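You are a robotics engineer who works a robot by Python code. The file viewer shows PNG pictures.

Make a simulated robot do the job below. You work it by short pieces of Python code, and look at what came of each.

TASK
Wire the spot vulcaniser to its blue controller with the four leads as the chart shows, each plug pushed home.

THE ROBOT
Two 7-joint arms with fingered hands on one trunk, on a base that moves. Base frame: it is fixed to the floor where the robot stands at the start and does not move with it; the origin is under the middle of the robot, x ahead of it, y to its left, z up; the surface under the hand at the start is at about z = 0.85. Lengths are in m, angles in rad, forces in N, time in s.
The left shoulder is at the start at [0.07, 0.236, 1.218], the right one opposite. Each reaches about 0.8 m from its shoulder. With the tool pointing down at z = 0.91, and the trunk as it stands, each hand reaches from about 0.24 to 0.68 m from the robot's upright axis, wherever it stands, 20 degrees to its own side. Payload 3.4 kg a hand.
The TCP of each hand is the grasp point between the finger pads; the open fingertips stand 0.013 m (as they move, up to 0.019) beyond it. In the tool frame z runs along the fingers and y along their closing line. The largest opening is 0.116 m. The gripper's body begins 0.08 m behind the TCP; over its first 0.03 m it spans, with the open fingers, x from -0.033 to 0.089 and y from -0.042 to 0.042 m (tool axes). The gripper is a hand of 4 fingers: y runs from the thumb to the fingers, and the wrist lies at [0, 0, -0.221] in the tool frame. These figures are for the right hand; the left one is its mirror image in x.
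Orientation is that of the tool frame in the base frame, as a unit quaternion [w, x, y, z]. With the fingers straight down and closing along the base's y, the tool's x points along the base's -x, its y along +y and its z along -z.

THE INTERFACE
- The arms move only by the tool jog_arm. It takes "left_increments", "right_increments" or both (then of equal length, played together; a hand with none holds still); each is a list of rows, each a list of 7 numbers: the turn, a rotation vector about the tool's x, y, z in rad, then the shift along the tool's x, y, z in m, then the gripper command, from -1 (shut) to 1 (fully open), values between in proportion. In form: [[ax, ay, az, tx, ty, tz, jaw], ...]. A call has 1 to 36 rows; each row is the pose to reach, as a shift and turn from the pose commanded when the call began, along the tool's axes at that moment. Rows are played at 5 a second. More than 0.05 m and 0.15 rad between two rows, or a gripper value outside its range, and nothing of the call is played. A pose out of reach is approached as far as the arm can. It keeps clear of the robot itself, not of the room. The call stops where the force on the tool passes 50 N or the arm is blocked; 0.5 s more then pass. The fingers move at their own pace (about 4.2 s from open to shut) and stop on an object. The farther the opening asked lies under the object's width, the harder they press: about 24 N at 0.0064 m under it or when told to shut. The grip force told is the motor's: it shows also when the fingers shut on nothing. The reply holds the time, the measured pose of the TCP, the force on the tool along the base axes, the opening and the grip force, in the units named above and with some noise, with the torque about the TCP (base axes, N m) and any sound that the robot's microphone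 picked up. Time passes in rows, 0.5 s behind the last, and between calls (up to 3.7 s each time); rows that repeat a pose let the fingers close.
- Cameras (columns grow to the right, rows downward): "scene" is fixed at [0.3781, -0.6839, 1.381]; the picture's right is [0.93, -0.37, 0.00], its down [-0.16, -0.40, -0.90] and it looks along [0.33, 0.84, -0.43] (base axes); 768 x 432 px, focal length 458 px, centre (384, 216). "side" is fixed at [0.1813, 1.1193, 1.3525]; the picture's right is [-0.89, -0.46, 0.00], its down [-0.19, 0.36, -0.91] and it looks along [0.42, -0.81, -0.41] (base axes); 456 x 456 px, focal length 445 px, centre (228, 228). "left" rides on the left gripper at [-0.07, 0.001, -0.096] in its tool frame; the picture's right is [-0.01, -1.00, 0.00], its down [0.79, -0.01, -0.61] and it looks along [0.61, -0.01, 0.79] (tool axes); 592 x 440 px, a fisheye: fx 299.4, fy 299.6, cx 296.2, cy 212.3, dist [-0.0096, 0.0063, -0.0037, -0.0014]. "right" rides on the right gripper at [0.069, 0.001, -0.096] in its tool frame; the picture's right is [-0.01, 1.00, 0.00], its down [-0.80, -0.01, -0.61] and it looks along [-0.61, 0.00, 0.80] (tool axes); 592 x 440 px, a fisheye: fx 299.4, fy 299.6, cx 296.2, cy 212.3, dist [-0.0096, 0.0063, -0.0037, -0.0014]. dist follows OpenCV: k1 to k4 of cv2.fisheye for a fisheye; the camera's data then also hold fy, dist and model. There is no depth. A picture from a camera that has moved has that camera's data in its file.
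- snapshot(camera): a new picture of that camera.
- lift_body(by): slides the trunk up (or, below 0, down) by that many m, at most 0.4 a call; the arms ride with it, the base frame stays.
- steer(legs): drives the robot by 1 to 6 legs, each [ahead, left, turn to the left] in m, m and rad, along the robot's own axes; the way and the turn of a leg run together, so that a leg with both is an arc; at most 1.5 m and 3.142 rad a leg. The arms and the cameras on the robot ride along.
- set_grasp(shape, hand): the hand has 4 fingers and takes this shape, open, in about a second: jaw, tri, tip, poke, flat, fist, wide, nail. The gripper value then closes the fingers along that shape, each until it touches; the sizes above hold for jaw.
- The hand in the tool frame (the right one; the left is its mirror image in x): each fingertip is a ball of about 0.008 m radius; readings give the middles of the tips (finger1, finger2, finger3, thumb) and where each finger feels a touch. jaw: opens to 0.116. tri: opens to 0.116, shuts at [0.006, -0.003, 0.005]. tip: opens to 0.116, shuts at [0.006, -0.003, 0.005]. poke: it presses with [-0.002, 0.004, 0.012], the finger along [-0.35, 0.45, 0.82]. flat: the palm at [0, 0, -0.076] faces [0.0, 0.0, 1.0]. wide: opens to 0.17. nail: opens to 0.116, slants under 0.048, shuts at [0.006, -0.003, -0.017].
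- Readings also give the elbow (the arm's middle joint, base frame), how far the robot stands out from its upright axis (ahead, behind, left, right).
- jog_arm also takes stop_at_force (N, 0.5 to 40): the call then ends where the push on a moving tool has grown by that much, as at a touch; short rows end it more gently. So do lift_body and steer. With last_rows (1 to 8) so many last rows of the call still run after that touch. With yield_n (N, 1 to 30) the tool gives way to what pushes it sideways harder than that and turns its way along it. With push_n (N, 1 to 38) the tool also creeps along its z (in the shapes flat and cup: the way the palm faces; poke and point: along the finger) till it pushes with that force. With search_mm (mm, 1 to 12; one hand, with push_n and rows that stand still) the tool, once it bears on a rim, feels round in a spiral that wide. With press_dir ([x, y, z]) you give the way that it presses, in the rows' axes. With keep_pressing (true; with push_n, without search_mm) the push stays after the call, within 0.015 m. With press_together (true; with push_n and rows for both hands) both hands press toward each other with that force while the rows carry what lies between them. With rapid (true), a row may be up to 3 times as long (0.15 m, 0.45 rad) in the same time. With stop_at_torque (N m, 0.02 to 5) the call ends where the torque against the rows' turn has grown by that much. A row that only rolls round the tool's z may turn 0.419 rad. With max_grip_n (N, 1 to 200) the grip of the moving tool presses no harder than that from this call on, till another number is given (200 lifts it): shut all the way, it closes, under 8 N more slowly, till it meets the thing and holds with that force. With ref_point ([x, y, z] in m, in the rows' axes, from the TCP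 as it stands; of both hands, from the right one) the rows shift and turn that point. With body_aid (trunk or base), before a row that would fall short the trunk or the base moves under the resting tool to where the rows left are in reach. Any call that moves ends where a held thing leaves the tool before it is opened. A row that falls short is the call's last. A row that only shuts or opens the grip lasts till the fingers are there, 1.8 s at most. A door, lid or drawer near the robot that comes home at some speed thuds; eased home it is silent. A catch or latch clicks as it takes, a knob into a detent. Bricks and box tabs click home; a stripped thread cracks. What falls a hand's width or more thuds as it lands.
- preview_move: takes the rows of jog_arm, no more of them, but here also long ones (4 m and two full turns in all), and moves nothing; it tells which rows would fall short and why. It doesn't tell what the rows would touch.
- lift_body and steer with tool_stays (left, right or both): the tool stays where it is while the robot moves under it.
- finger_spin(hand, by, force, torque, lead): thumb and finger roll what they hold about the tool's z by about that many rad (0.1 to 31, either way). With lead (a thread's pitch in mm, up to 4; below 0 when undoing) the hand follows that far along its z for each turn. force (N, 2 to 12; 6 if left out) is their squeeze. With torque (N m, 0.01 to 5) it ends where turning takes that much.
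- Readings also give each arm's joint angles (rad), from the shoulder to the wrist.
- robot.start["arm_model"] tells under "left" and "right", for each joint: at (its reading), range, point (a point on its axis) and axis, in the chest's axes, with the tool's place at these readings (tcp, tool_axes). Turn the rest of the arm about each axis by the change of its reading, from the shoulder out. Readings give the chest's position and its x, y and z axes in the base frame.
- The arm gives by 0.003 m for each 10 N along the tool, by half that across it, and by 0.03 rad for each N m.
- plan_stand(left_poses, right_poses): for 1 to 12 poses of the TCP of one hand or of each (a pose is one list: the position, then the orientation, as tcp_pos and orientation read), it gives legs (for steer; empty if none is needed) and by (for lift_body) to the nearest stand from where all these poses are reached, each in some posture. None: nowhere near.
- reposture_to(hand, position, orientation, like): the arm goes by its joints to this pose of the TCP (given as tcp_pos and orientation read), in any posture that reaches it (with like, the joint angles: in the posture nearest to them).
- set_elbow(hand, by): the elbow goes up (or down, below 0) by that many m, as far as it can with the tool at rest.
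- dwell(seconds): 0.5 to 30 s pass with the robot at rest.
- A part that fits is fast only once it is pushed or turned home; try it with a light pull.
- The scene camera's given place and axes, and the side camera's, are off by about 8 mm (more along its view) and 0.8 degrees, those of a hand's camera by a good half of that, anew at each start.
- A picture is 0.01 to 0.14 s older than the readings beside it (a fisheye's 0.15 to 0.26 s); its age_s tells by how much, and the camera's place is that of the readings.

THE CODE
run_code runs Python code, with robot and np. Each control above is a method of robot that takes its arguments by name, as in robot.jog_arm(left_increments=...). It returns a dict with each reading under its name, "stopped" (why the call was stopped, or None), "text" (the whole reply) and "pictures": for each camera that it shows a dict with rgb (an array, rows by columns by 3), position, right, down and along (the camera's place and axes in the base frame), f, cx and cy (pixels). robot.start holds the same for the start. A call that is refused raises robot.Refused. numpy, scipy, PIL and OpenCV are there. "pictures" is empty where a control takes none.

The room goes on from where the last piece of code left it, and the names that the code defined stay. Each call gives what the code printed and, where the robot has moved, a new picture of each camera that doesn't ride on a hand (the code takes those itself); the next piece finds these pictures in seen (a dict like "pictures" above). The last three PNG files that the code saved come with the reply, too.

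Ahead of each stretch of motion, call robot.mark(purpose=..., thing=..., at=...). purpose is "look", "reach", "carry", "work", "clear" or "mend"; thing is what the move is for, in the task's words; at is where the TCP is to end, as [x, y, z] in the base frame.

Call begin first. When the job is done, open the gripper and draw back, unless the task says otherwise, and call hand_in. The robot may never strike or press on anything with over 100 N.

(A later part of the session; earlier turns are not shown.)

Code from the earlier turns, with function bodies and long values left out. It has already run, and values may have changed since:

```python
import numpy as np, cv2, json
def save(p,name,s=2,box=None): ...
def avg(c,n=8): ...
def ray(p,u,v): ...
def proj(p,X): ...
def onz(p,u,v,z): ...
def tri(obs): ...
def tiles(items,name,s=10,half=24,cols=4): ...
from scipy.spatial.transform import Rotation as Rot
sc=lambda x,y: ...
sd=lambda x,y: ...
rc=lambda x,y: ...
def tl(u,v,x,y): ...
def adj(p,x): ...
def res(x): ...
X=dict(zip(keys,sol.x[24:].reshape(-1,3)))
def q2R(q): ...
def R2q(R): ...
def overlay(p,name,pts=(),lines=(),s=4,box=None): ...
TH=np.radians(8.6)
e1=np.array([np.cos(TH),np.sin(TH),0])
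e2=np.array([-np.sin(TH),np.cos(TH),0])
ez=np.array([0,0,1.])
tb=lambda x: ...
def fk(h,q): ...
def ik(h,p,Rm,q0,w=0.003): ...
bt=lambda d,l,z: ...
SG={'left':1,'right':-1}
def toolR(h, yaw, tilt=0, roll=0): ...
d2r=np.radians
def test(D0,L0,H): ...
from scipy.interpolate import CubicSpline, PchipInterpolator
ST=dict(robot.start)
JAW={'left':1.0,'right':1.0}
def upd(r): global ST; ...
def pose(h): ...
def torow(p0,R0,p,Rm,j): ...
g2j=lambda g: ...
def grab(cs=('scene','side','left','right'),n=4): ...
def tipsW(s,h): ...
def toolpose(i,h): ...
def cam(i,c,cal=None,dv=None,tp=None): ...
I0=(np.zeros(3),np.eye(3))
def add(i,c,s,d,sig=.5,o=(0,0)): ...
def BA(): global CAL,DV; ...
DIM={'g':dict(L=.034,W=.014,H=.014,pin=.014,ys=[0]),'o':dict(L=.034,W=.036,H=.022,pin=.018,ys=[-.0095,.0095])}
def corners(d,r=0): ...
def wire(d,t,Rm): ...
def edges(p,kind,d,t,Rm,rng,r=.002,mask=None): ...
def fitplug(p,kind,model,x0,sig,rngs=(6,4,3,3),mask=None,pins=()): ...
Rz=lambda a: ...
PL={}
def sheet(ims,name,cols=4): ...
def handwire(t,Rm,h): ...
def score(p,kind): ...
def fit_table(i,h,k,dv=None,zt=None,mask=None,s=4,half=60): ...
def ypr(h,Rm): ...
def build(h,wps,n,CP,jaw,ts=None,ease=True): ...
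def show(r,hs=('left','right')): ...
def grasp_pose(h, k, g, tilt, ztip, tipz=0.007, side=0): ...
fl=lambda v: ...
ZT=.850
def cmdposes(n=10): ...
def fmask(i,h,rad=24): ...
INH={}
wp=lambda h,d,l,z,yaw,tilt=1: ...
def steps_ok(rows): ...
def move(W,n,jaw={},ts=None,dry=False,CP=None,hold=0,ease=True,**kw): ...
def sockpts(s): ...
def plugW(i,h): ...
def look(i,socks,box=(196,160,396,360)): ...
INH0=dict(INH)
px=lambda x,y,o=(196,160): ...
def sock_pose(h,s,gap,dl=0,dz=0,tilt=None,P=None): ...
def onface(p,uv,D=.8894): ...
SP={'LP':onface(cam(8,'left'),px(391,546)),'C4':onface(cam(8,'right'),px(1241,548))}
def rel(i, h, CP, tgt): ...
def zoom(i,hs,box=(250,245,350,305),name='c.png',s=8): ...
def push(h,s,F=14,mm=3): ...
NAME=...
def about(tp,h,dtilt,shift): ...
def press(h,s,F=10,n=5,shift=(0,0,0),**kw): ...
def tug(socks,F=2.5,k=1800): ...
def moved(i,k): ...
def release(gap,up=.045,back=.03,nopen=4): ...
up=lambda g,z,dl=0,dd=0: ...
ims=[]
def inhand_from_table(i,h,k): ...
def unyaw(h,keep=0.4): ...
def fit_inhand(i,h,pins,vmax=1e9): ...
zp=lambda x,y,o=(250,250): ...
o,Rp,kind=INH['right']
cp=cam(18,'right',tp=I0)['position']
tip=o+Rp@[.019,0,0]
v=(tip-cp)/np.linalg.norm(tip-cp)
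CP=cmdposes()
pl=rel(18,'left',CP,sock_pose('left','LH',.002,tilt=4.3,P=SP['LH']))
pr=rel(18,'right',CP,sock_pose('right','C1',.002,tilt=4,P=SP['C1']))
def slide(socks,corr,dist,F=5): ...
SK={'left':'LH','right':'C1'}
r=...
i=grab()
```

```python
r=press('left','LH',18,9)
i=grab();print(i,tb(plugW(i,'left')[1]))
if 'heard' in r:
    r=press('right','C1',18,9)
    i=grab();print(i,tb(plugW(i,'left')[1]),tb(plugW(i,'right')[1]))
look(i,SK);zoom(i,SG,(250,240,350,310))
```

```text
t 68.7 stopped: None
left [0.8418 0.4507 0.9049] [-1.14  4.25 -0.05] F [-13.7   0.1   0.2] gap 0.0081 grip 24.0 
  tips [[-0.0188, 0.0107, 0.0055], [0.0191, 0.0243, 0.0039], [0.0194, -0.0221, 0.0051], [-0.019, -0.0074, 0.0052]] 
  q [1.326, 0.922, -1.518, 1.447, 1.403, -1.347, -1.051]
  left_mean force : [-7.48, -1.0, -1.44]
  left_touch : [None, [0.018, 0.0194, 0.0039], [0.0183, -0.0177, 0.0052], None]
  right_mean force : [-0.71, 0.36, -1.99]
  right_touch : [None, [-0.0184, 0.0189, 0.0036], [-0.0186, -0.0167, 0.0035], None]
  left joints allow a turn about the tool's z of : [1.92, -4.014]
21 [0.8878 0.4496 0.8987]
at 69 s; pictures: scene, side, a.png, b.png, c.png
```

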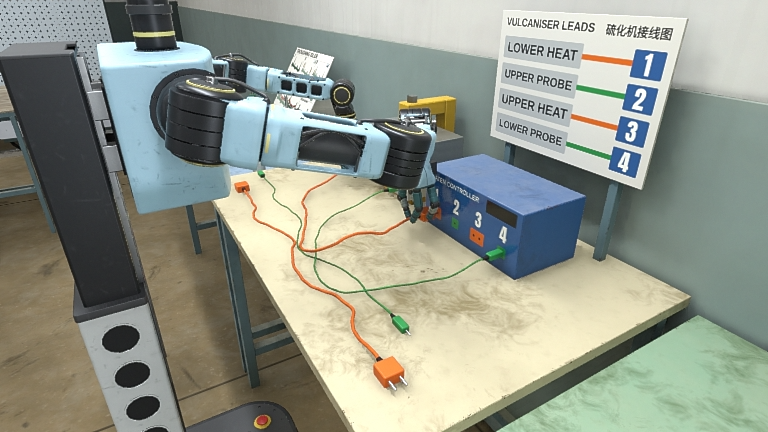

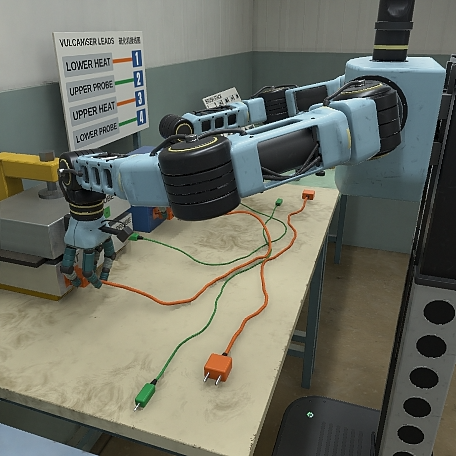

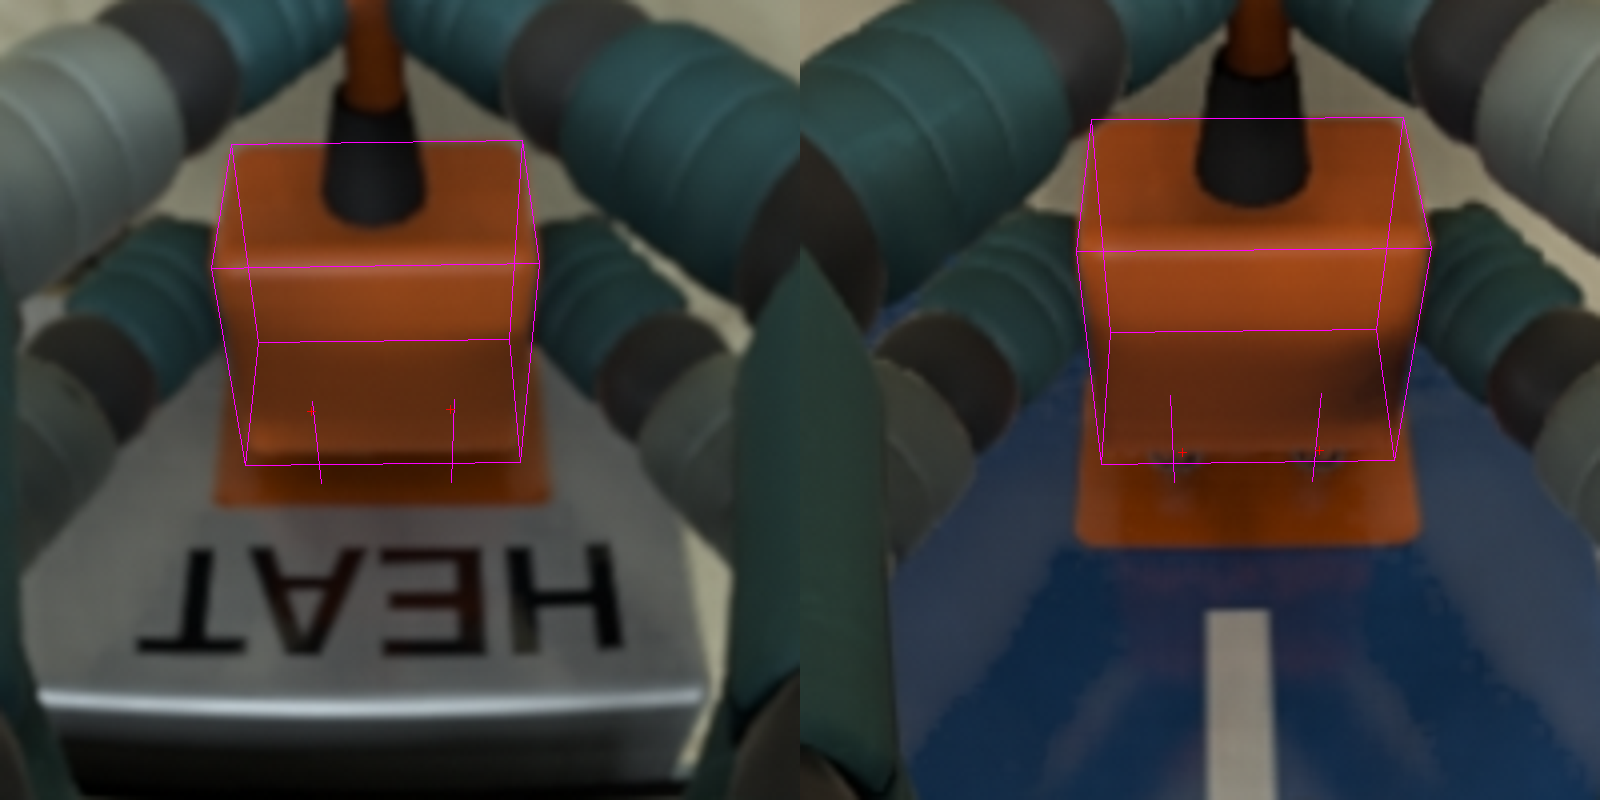

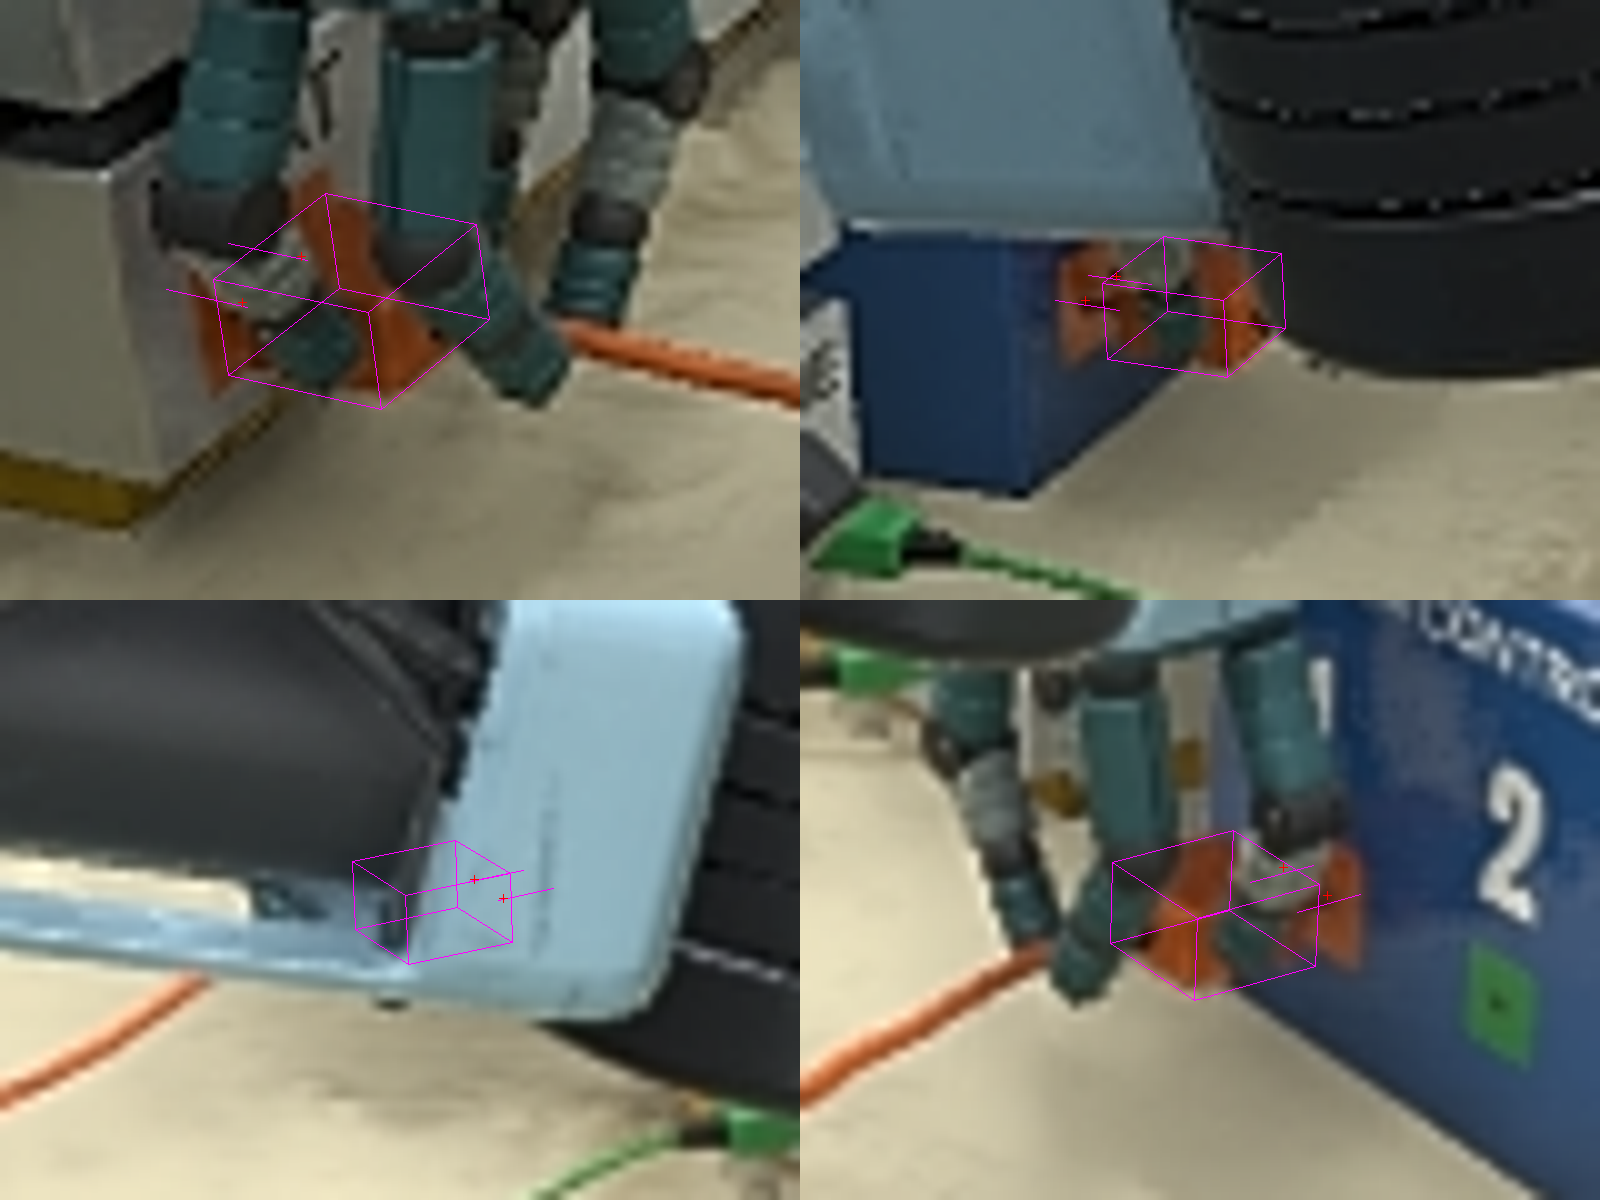

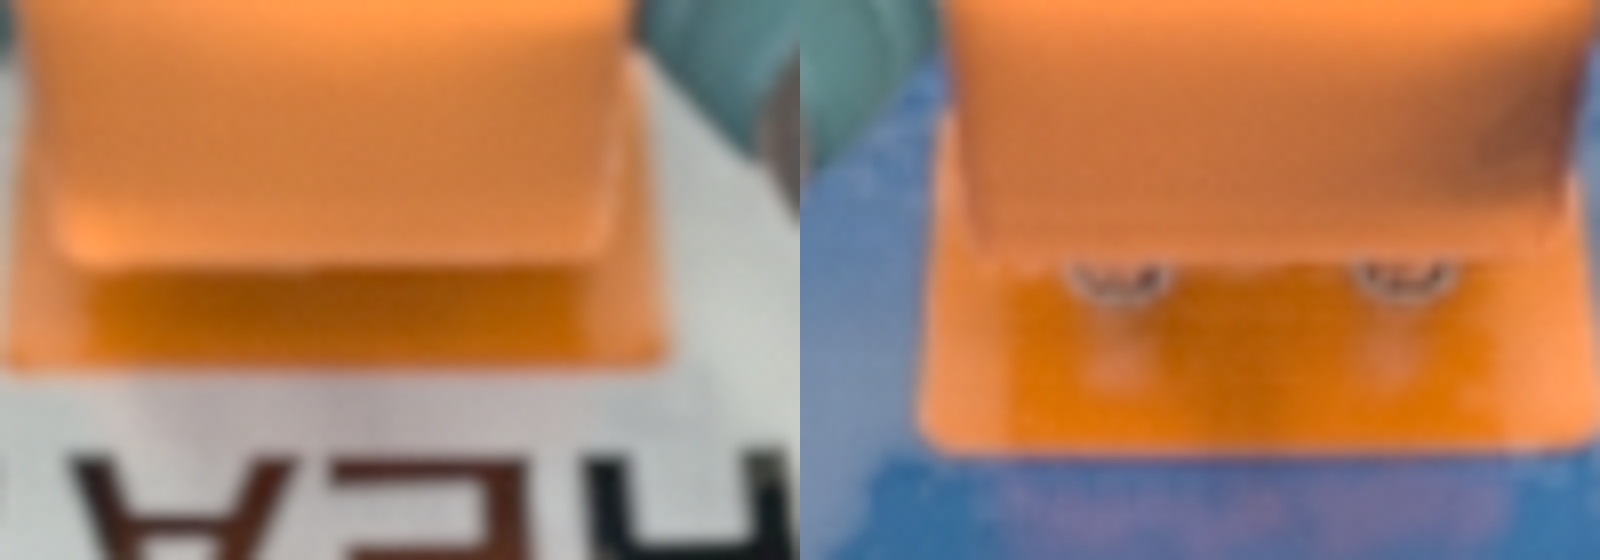

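```python
r=press('left','LH',24,10)
i=grab();print(i,tb(plugW(i,'left')[1]))
if 'heard' in r:
    r=press('right','C1',24,17)
    i=grab();print(i,tb(plugW(i,'left')[1]),tb(plugW(i,'right')[1]))
look(i,SK);zoom(i,SG,(250,240,350,310))
```

```text
t 71.0 stopped: None
left [0.8483 0.451  0.904 ] [-1.26  4.14  0.08] F [-23.6  -0.9  -2.5] gap 0.0082 grip 24.1 
  tips [[-0.0188, 0.0107, 0.0055], [0.0191, 0.0243, 0.0039], [0.0194, -0.0221, 0.0051], [-0.0197, -0.0064, 0.0051]] 
  q [1.328, 0.892, -1.515, 1.396, 1.408, -1.353, -1.075]
  left_mean force : [-17.1, -2.8, -1.12]
  left_touch : [None, [0.0183, 0.0194, 0.0042], [0.019, -0.0175, 0.0045], None]
  right_mean force : [0.35, 0.48, -2.86]
  right_touch : [None, [-0.0187, 0.0186, 0.0038], [-0.018, -0.0168, 0.0045], None]
  left joints allow a turn about the tool's z of : [1.92, -4.014]
  heard : snap
22 [0.8942 0.4497 0.8984]
t 74.7 stopped: None
right [0.8499 0.0812 0.9021] [ 0.01  3.32 -0.14] F [-21.9  -1.7  -4.4] gap 0.0066 grip 24.3 
  tips [[0.0196, 0.0103, 0.0052], [-0.019, 0.0241, 0.004], [-0.0194, -0.0214, 0.0042], [0.0189, -0.0067, 0.006]] 
  q [1.307, 0.255, -1.485, 1.157, 1.285, -1.454, -0.667]
  left_mean force : [-18.25, -4.01, -4.6]
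  left_touch : [None, [0.0183, 0.0188, 0.0044], [0.0196, -0.0171, 0.0054], None]
  right_mean force : [-14.77, -2.37, -3.48]
  right_touch : [None, [-0.0188, 0.0185, 0.0036], [-0.0192, -0.0167, 0.0056], None]
  right joints allow a turn about the tool's z of : [4.189, -2.269]
  heard : snap
23 [0.8936 0.4498 0.898 ] [0.8933 0.0827 0.8963]
at 75 s; pictures: scene, side, a.png, b.png, c.png
```

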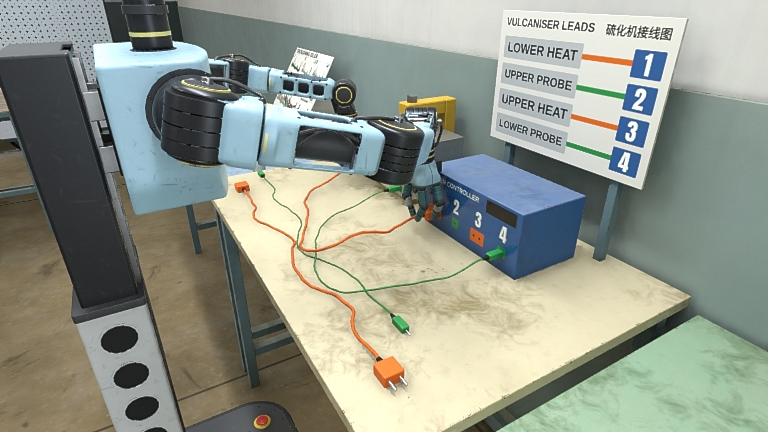

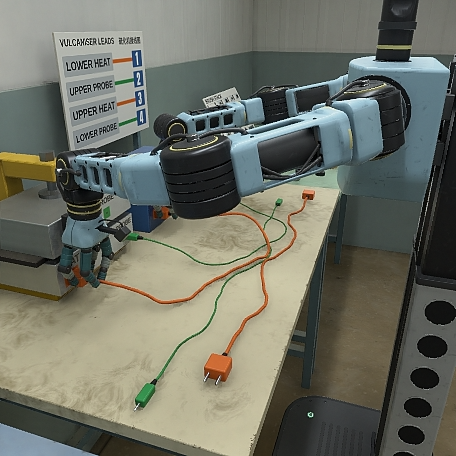

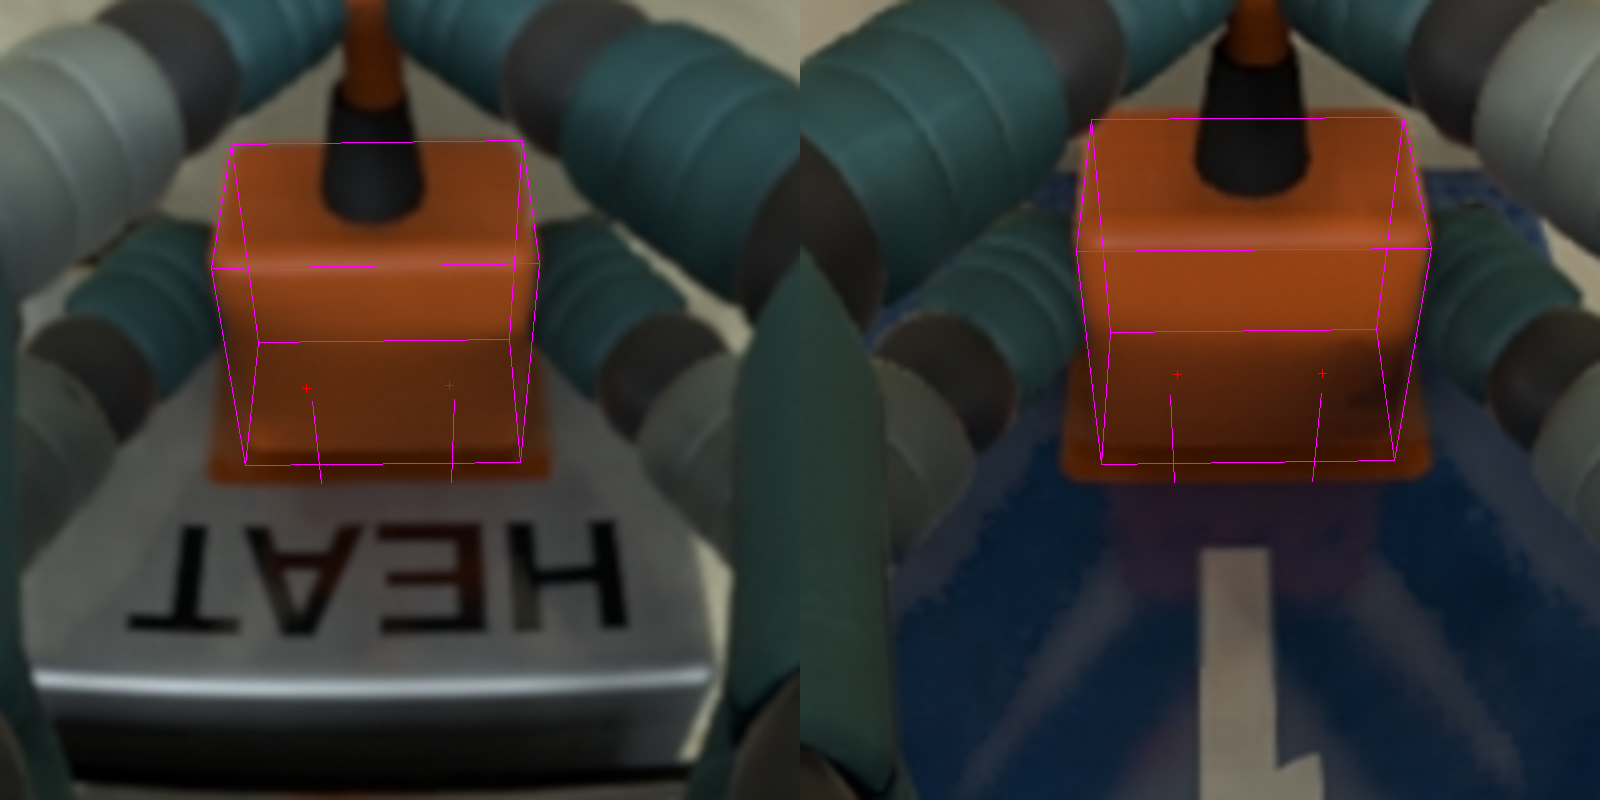

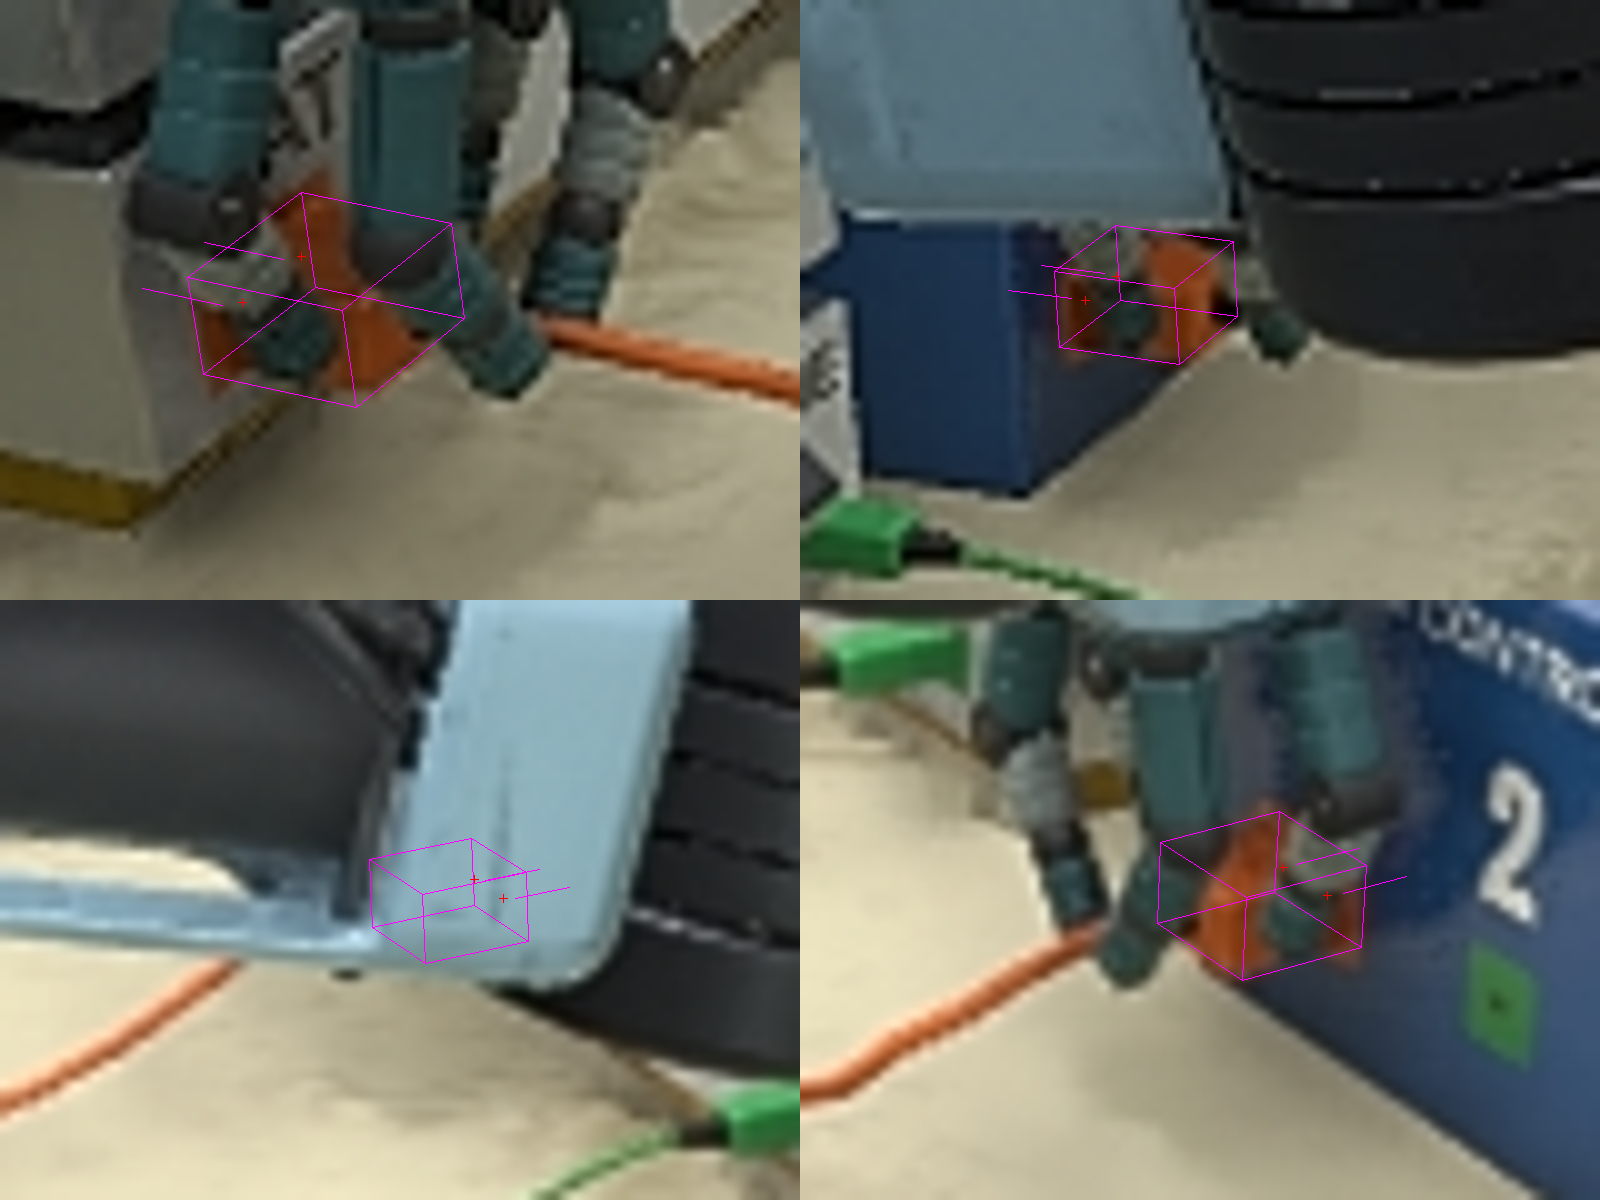

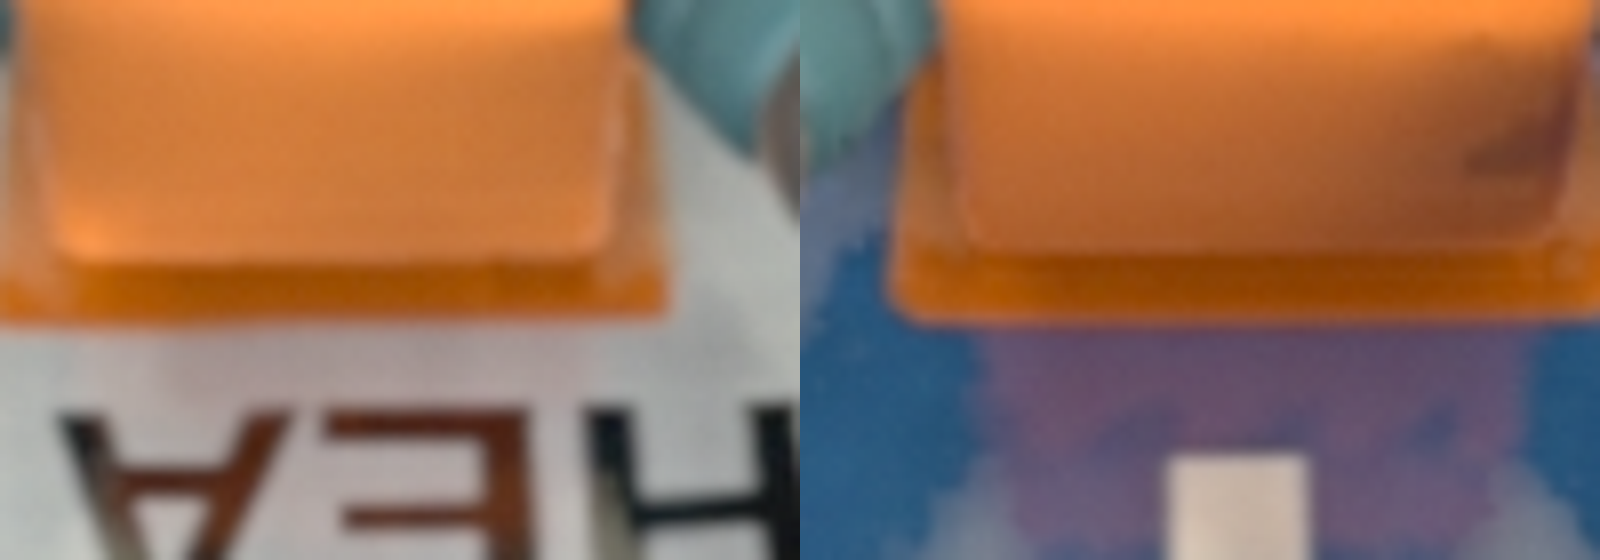

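```python
def tug2(i,socks,back):
    CP=cmdposes();W={}
    for h in socks:
        e=toolpose(i,h)[0];print(h,'cmd',tb(CP[h][0]),'est',tb(e),tb(np.array(ST[h+'_force'])))
        c=CP[h][0];d=(c-e)@e1+back;W[h]=[(c-d*e1+.5*((e-c)@e2)*e2+.5*(e-c)[2]*ez,CP[h][1])]
    robot.mark(purpose='work',thing='light pull on the plugs in '+' and '.join(NAME[s] for s in socks.values()),at=fl(W[h][0][0]))
    return move(W,3,CP=CP,hold=3)
r=tug2(23,SK,.006)
i=grab();print(i,tb(plugW(i,'left')[1]),tb(plugW(i,'right')[1]));zoom(i,SG,(250,240,350,310))
print([moved(i,k) for k in ['BL','BR','AL','AR']])
```

```text
left cmd [0.8552 0.4511 0.9053] est [0.8481 0.4508 0.9043] [-17.407   -1.4129  -4.8   ]
right cmd [0.8594 0.0809 0.9013] est [0.85   0.0815 0.9024] [-21.9071  -1.7437  -4.4   ]
rows 3
t 75.9 stopped: None
left [0.8463 0.4512 0.9042] [-1.26  4.6   0.05] F [ 5.2  0.6 -0.9] gap 0.0082 grip 24.0 
  tips [[-0.0188, 0.0107, 0.0055], [0.0191, 0.0243, 0.0039], [0.0194, -0.0221, 0.0051], [-0.0197, -0.0064, 0.0051]] 
  q [1.325, 0.937, -1.51, 1.471, 1.391, -1.344, -1.04]
right [0.8486 0.0825 0.9016] [-0.34  3.9  -0.05] F [ 7.2  1.1 -2.6] gap 0.0066 grip 23.9 
  tips [[0.0196, 0.0103, 0.0052], [-0.019, 0.0241, 0.004], [-0.0188, -0.0215, 0.0035], [0.0189, -0.0067, 0.006]] 
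  q [1.306, 0.302, -1.484, 1.262, 1.265, -1.459, -0.607]
  left_mean force : [2.37, 1.09, -0.8]
  left_touch : [None, [0.0182, 0.0187, 0.0042], [0.0187, -0.0169, 0.0057], None]
  right_mean force : [5.87, 1.11, -2.57]
  right_touch : [None, [-0.0184, 0.0188, 0.0044], [-0.0186, -0.0174, 0.0039], None]
  left joints allow a turn about the tool's z of : [1.92, -4.014]
  right joints allow a turn about the tool's z of : [4.189, -2.269]
24 [0.8925 0.4502 0.8983] [0.8919 0.083  0.8959]
[1.0, 0.992, 0.998, 0.998]
at 76 s; pictures: scene, side, c.png
```

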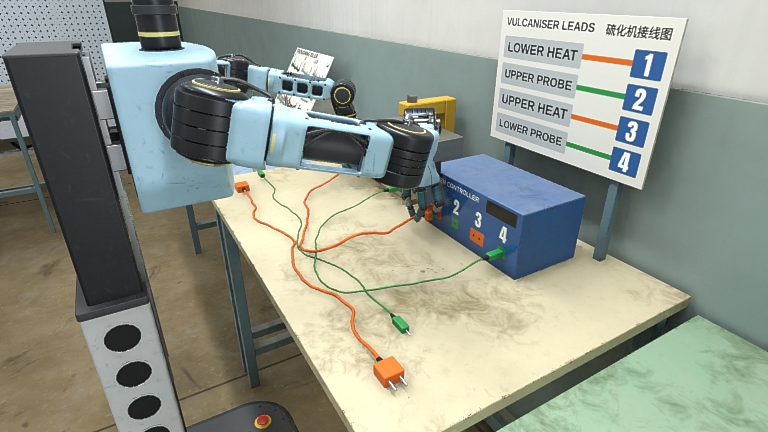

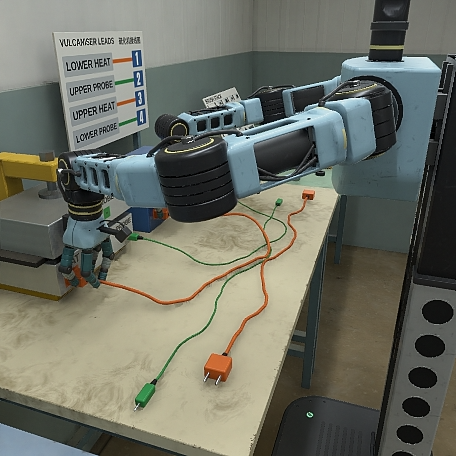

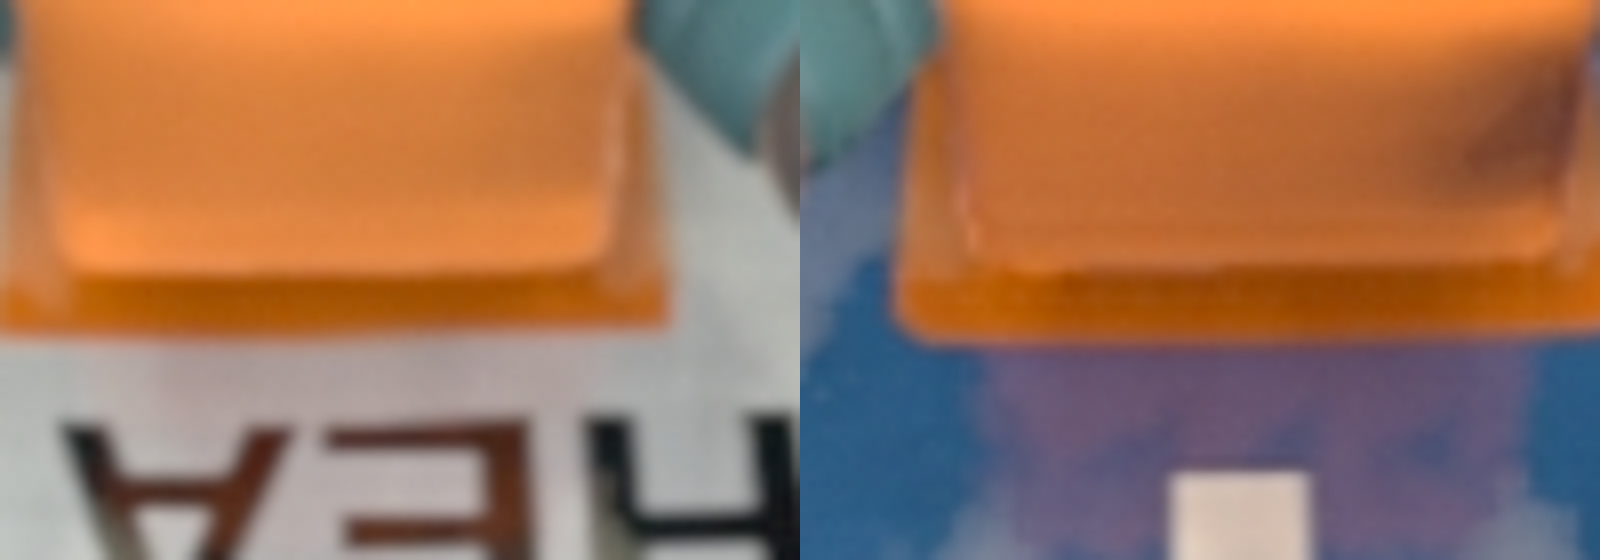

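```python
def letgo(gap,n,fwd=.003):
    a={}
    for h in SG:
        t,Rm=pose(h);a[h+'_increments']=[[0,0,0,*[float(v) for v in Rm.T@(fwd*e1)],g2j(gap)]]*n;JAW[h]=g2j(gap)
    robot.mark(purpose='clear',thing='plugs',at=fl(t));r=upd(robot.jog_arm(**a));show(r);return r
print('green cord near BR',[tb(onz(cam(24,'scene'),u,v,.852)) for u,v in [(370,289),(400,287),(430,283)]])
PL['BL']=np.r_[bt(.6205,.649,0)[:2],TH+d2r(91)]
gl=grasp_pose('left','BL',.020,0,ZT+.0125,.005);gr=grasp_pose('right','BR',.022,1.5,ZT+.013,.005)
r=letgo(.05,7)
assert all(min(abs(t[1]) for t in r[h+'_fingertips'])>.028 for h in SG)
CP=cmdposes()
robot.mark(purpose='reach',thing='second green lead, both plugs',at=fl(gr[0]))
js=[g2j(.05)]*8+[g2j(.032)]
r=move({'left':[up(CP['left'],.04,0,-.025),wp('left',.73,.52,.96,38,2),up(gl,.06,-.008,.006),up(gl,.025),gl],
        'right':[up(CP['right'],.04,0,-.025),wp('right',.73,-.04,.97,-38,3),up(gr,.06,.008,.006),up(gr,.025),gr]},24,ts=[0,.19,.45,.76,.88,1],hold=1,CP=CP,jaw={'left':js,'right':js})
i=grab();print(i)
ims=[]
for h,k in [('left','BL'),('right','BR')]:
    PL[k],im=fit_table(i,h,k,half=100,mask=fmask(i,h));ims.append(im)
sheet(ims,'a.png')
```

```text
green cord near BR [array([ 0.6233, -0.0668,  0.852 ]), array([ 0.6781, -0.0909,  0.852 ]), array([ 0.7376, -0.1096,  0.852 ])]
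t 77.4 stopped: None
left [0.8441 0.4516 0.9056] [-1.26  4.6   0.05] F [0.4 0.5 0.3] gap 0.0507 grip 0.0 
  tips [[-0.0186, 0.0343, 0.0052], [0.0192, 0.0332, 0.0055], [0.0189, -0.0335, 0.0049], [-0.0187, -0.0331, 0.0046]] 
  q [1.323, 0.927, -1.51, 1.454, 1.395, -1.346, -1.047]
right [0.8477 0.0812 0.9006] [-0.22  3.89 -0.17] F [ 0.1  0.2 -0.3] gap 0.0505 grip 0.1 
  tips [[0.0193, 0.0328, 0.0042], [-0.0192, 0.0332, 0.0045], [-0.02, -0.0325, 0.0058], [0.0182, -0.0329, 0.0043]] 
  q [1.306, 0.293, -1.485, 1.243, 1.267, -1.456, -0.616]
  left_mean force : [0.64, 0.25, -0.31]
  right_mean force : [0.4, 0.24, -0.41]
  left joints allow a turn about the tool's z of : [1.92, -4.014]
  right joints allow a turn about the tool's z of : [4.189, -2.269]
Traceback (most recent call last):
  File "code37", line 15, in <module>
    r=move({'left':[up(CP['left'],.04,0,-.025),wp('left',.73,.52,.96,38,2),up(gl,.06,-.008,.006),up(gl,.025),gl],
  File "code20", line 14, in move
    pv=robot.preview_move(**a)['text']
       ~~~~~~~~~~~~~~~~~~^^^^^
Refused: the rows must be a list of 1 to 36 entries
at 77 s; pictures: scene, side
```

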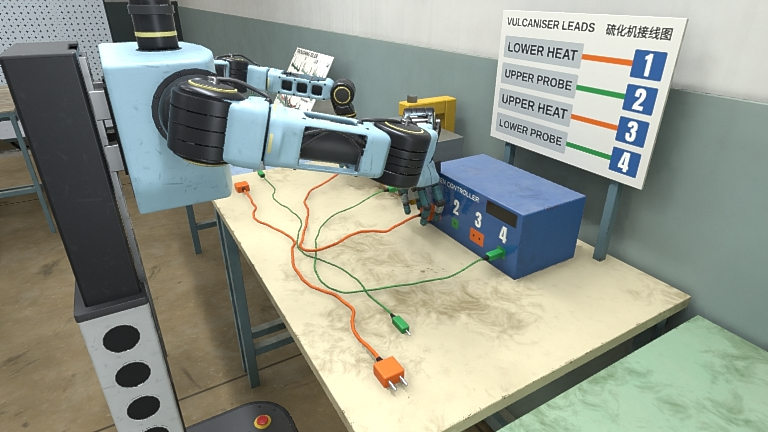

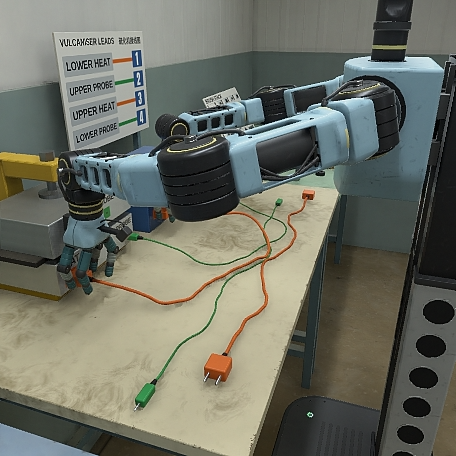

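```python
from scipy.ndimage import gaussian_filter1d, maximum_filter1d
def flow(W,n,ts,jaw={},CP=None,hold=1,**kw):
    CP=CP or cmdposes();F={}
    for h in W: F[h]=PchipInterpolator(ts,np.array([np.zeros(6)]+[torow(*CP[h],p,Rm,0)[:6] for p,Rm in W[h]]))
    s=np.linspace(0,1,801);u=np.linspace(0,1,2001);rho=n*np.gradient(np.interp(s,.3*u+.7*(3*u**2-2*u**3),u),s)
    for h in W:
        d=F[h].derivative()(s);rho=np.maximum(rho,np.maximum(np.linalg.norm(d[:,:3],axis=1)/.135,np.linalg.norm(d[:,3:],axis=1)/.04))
    rho=gaussian_filter1d(rho,12,mode='nearest');c=np.r_[0,np.cumsum((rho[1:]+rho[:-1])/2*np.diff(s))];n=int(np.ceil(c[-1]));ss=np.interp(np.linspace(0,c[-1],n+1)[1:],c,s);a={}
    for h in W:
        j=jaw.get(h,JAW[h]);j=list(j)+[j[-1]]*n if hasattr(j,'__len__') else [j]*n
        rows=[[*map(float,w),float(x)] for w,x in zip(F[h](ss),j)];a[h+'_increments']=rows+[rows[-1]]*hold;assert steps_ok(rows)
    pv=robot.preview_move(**a)['text']
    if 'every row is in reach' not in pv: raise RuntimeError('NOT MOVED '+pv)
    r=upd(robot.jog_arm(**a,**kw))
    for h in W: JAW[h]=a[h+'_increments'][-1][6]
    print('rows',n);show(r,list(W));return r
robot.mark(purpose='reach',thing='second green lead, both plugs',at=fl(gr[0]))
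r=flow({'left':[up(CP['left'],.04,0,-.025),wp('left',.73,.52,.96,38,2),up(gl,.06,-.008,.006),up(gl,.025),gl],
        'right':[up(CP['right'],.04,0,-.025),wp('right',.73,-.04,.97,-38,3),up(gr,.06,.008,.006),up(gr,.025),gr]},16,ts=[0,.17,.45,.78,.9,1],hold=2,CP=CP,jaw={'left':js,'right':js})
i=grab();print(i)
ims=[]
for h,k in [('left','BL'),('right','BR')]:
    PL[k],im=fit_table(i,h,k,half=100,mask=fmask(i,h));ims.append(im)
sheet(ims,'a.png')
```

```text
rows 22
t 83.2 stopped: None
left [0.6212 0.6273 0.8668] [91.06 -0.16  0.01] F [-0.7  0.5 -0.4] gap 0.0321 grip 0.0 
  tips [[-0.0184, 0.0237, 0.0044], [0.0196, 0.0226, 0.0043], [0.0188, -0.0235, 0.0037], [-0.0186, -0.0243, 0.0038]] 
  q [1.196, 1.752, -1.67, 1.923, 1.466, -1.107, 0.215]
right [ 0.6127 -0.1741  0.868 ] [-90.     1.55   0.13] F [-0.4  0.6 -0.3] gap 0.0325 grip 0.0 
  tips [[0.0193, 0.0242, 0.0043], [-0.0186, 0.0236, 0.0052], [-0.0186, -0.024, 0.0057], [0.0183, -0.0242, 0.0047]] 
  q [0.951, 1.51, -1.447, 2.313, 1.175, -1.257, 0.867]
  left_mean force : [0.01, -0.11, -0.04]
  right_mean force : [-0.13, 0.09, -0.27]
  left joints allow a turn about the tool's z of : [3.142, -2.793]
  right joints allow a turn about the tool's z of : [2.094, -3.84]
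25
BL [0.6218 0.6474 0.    ] 89.6 96 0.22
BR [ 0.6112 -0.1955  0.    ] -96.5 19 0.27
at 83 s; pictures: scene, side, a.png
```

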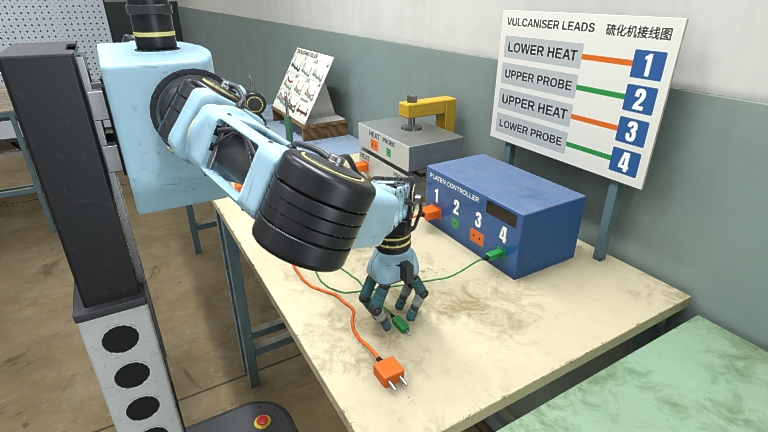

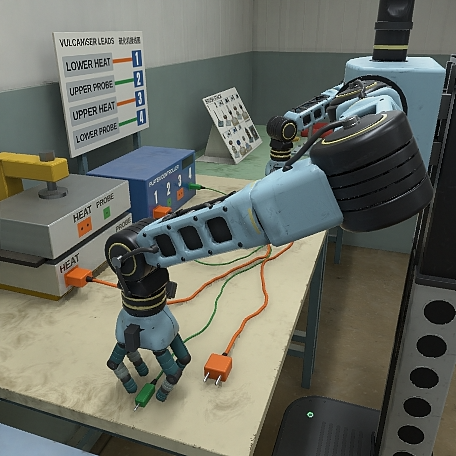

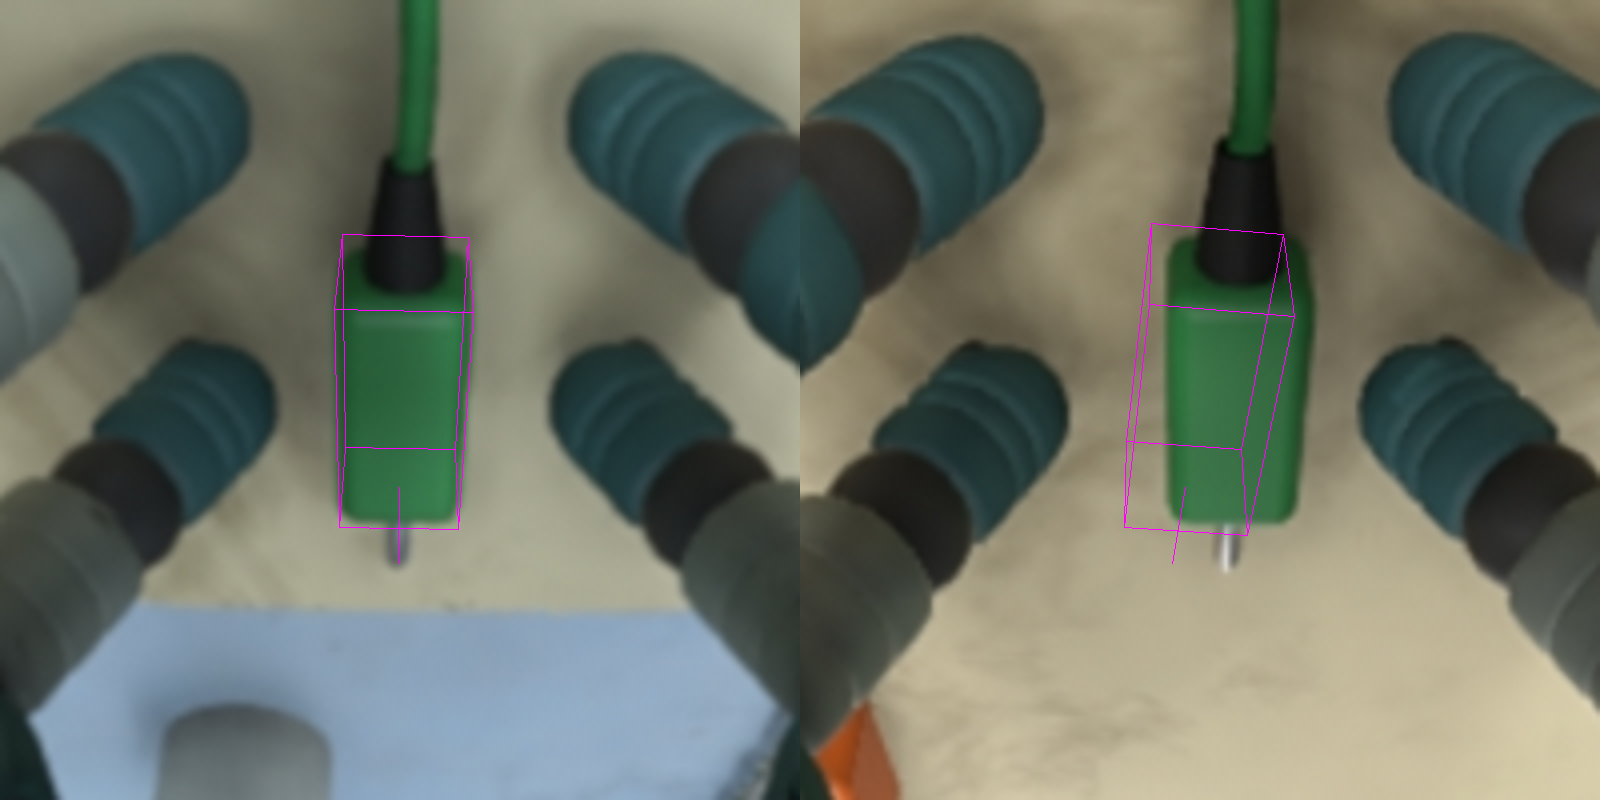

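```python
PL['BR']=np.r_[bt(.615,-.1958,0)[:2],TH-d2r(90.5)];PL['BR'],im=fit_table(25,'right','BR',half=100,mask=fmask(25,'right'));im.save('b.png')
assert abs(tb(np.r_[PL['BR'][:2],0])[0]-.615)<.0015 and abs(np.degrees(PL['BR'][2]-TH)+90)<3
CP=cmdposes()
gl=rel(25,'left',CP,grasp_pose('left','BL',.020,0,ZT+.0098,.005));gr=rel(25,'right',CP,grasp_pose('right','BR',.022,1.5,ZT+.0106,.005))
for h,g in [('left',gl),('right',gr)]: print(h,tb(g[0]-CP[h][0]),tb(g[0]))
robot.mark(purpose='reach',thing='second green lead, both plugs',at=fl(gr[0]))
r=move({'left':[gl],'right':[gr]},2,CP=CP,hold=6,jaw={'left':[g2j(.028),-1],'right':[g2j(.028),-1]})
i=grab();print(i)
sheet([inhand_from_table(i,'left','BL'),inhand_from_table(i,'right','BR')],'a.png')
```

```text
BR [ 0.615  -0.1953  0.    ] -90.6 101 0.15
left [-0.0001 -0.0016 -0.0018] [0.6211 0.625  0.8655]
right [ 0.0026  0.0032 -0.0027] [ 0.6141 -0.1708  0.8652]
rows 2
t 85.3 stopped: None
left [0.6212 0.6255 0.8656] [89.59 -0.15  0.17] F [-0.6 -0.   1. ] gap 0.0 grip 24.0 
  tips [[-0.0192, 0.0065, 0.0061], [0.0188, 0.0133, 0.0045], [0.0191, -0.0125, 0.0047], [-0.0195, -0.0048, 0.0053]] 
  q [1.194, 1.745, -1.67, 1.923, 1.464, -1.107, 0.195]
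right [ 0.6132 -0.1697  0.8643] [-90.49   1.47   0.06] F [-0.5  0.3  1.5] gap 0.0 grip 23.5 
  tips [[0.0188, 0.0076, 0.0055], [-0.0195, 0.013, 0.0042], [-0.0181, -0.0117, 0.0046], [0.0178, -0.0046, 0.0049]] 
  q [0.948, 1.489, -1.449, 2.302, 1.169, -1.26, 0.887]
  left_mean force : [-0.15, -0.05, 0.7]
  left_touch : [None, [0.0179, 0.008, 0.0047], [0.0197, -0.0082, 0.0052], None]
  right_mean force : [-0.16, 0.0, 1.59]
  right_touch : [None, [-0.0183, 0.0087, 0.0043], [-0.0191, -0.0071, 0.0041], None]
  left joints allow a turn about the tool's z of : [3.142, -2.793]
  right joints allow a turn about the tool's z of : [2.094, -3.84]
26
BL [0.6207 0.6489 0.    ] 91.7 27 0.13
left face in tool [ 0.041  -0.0014  0.0075] axis [ 0.9994 -0.0358 -0.003 ]
BR [ 0.6138 -0.1952  0.    ] -92.2 28 0.13
right face in tool [-0.0421 -0.0001  0.0083] axis [-0.9992 -0.0294  0.0262]
at 85 s; pictures: scene, side, b.png, a.png
```

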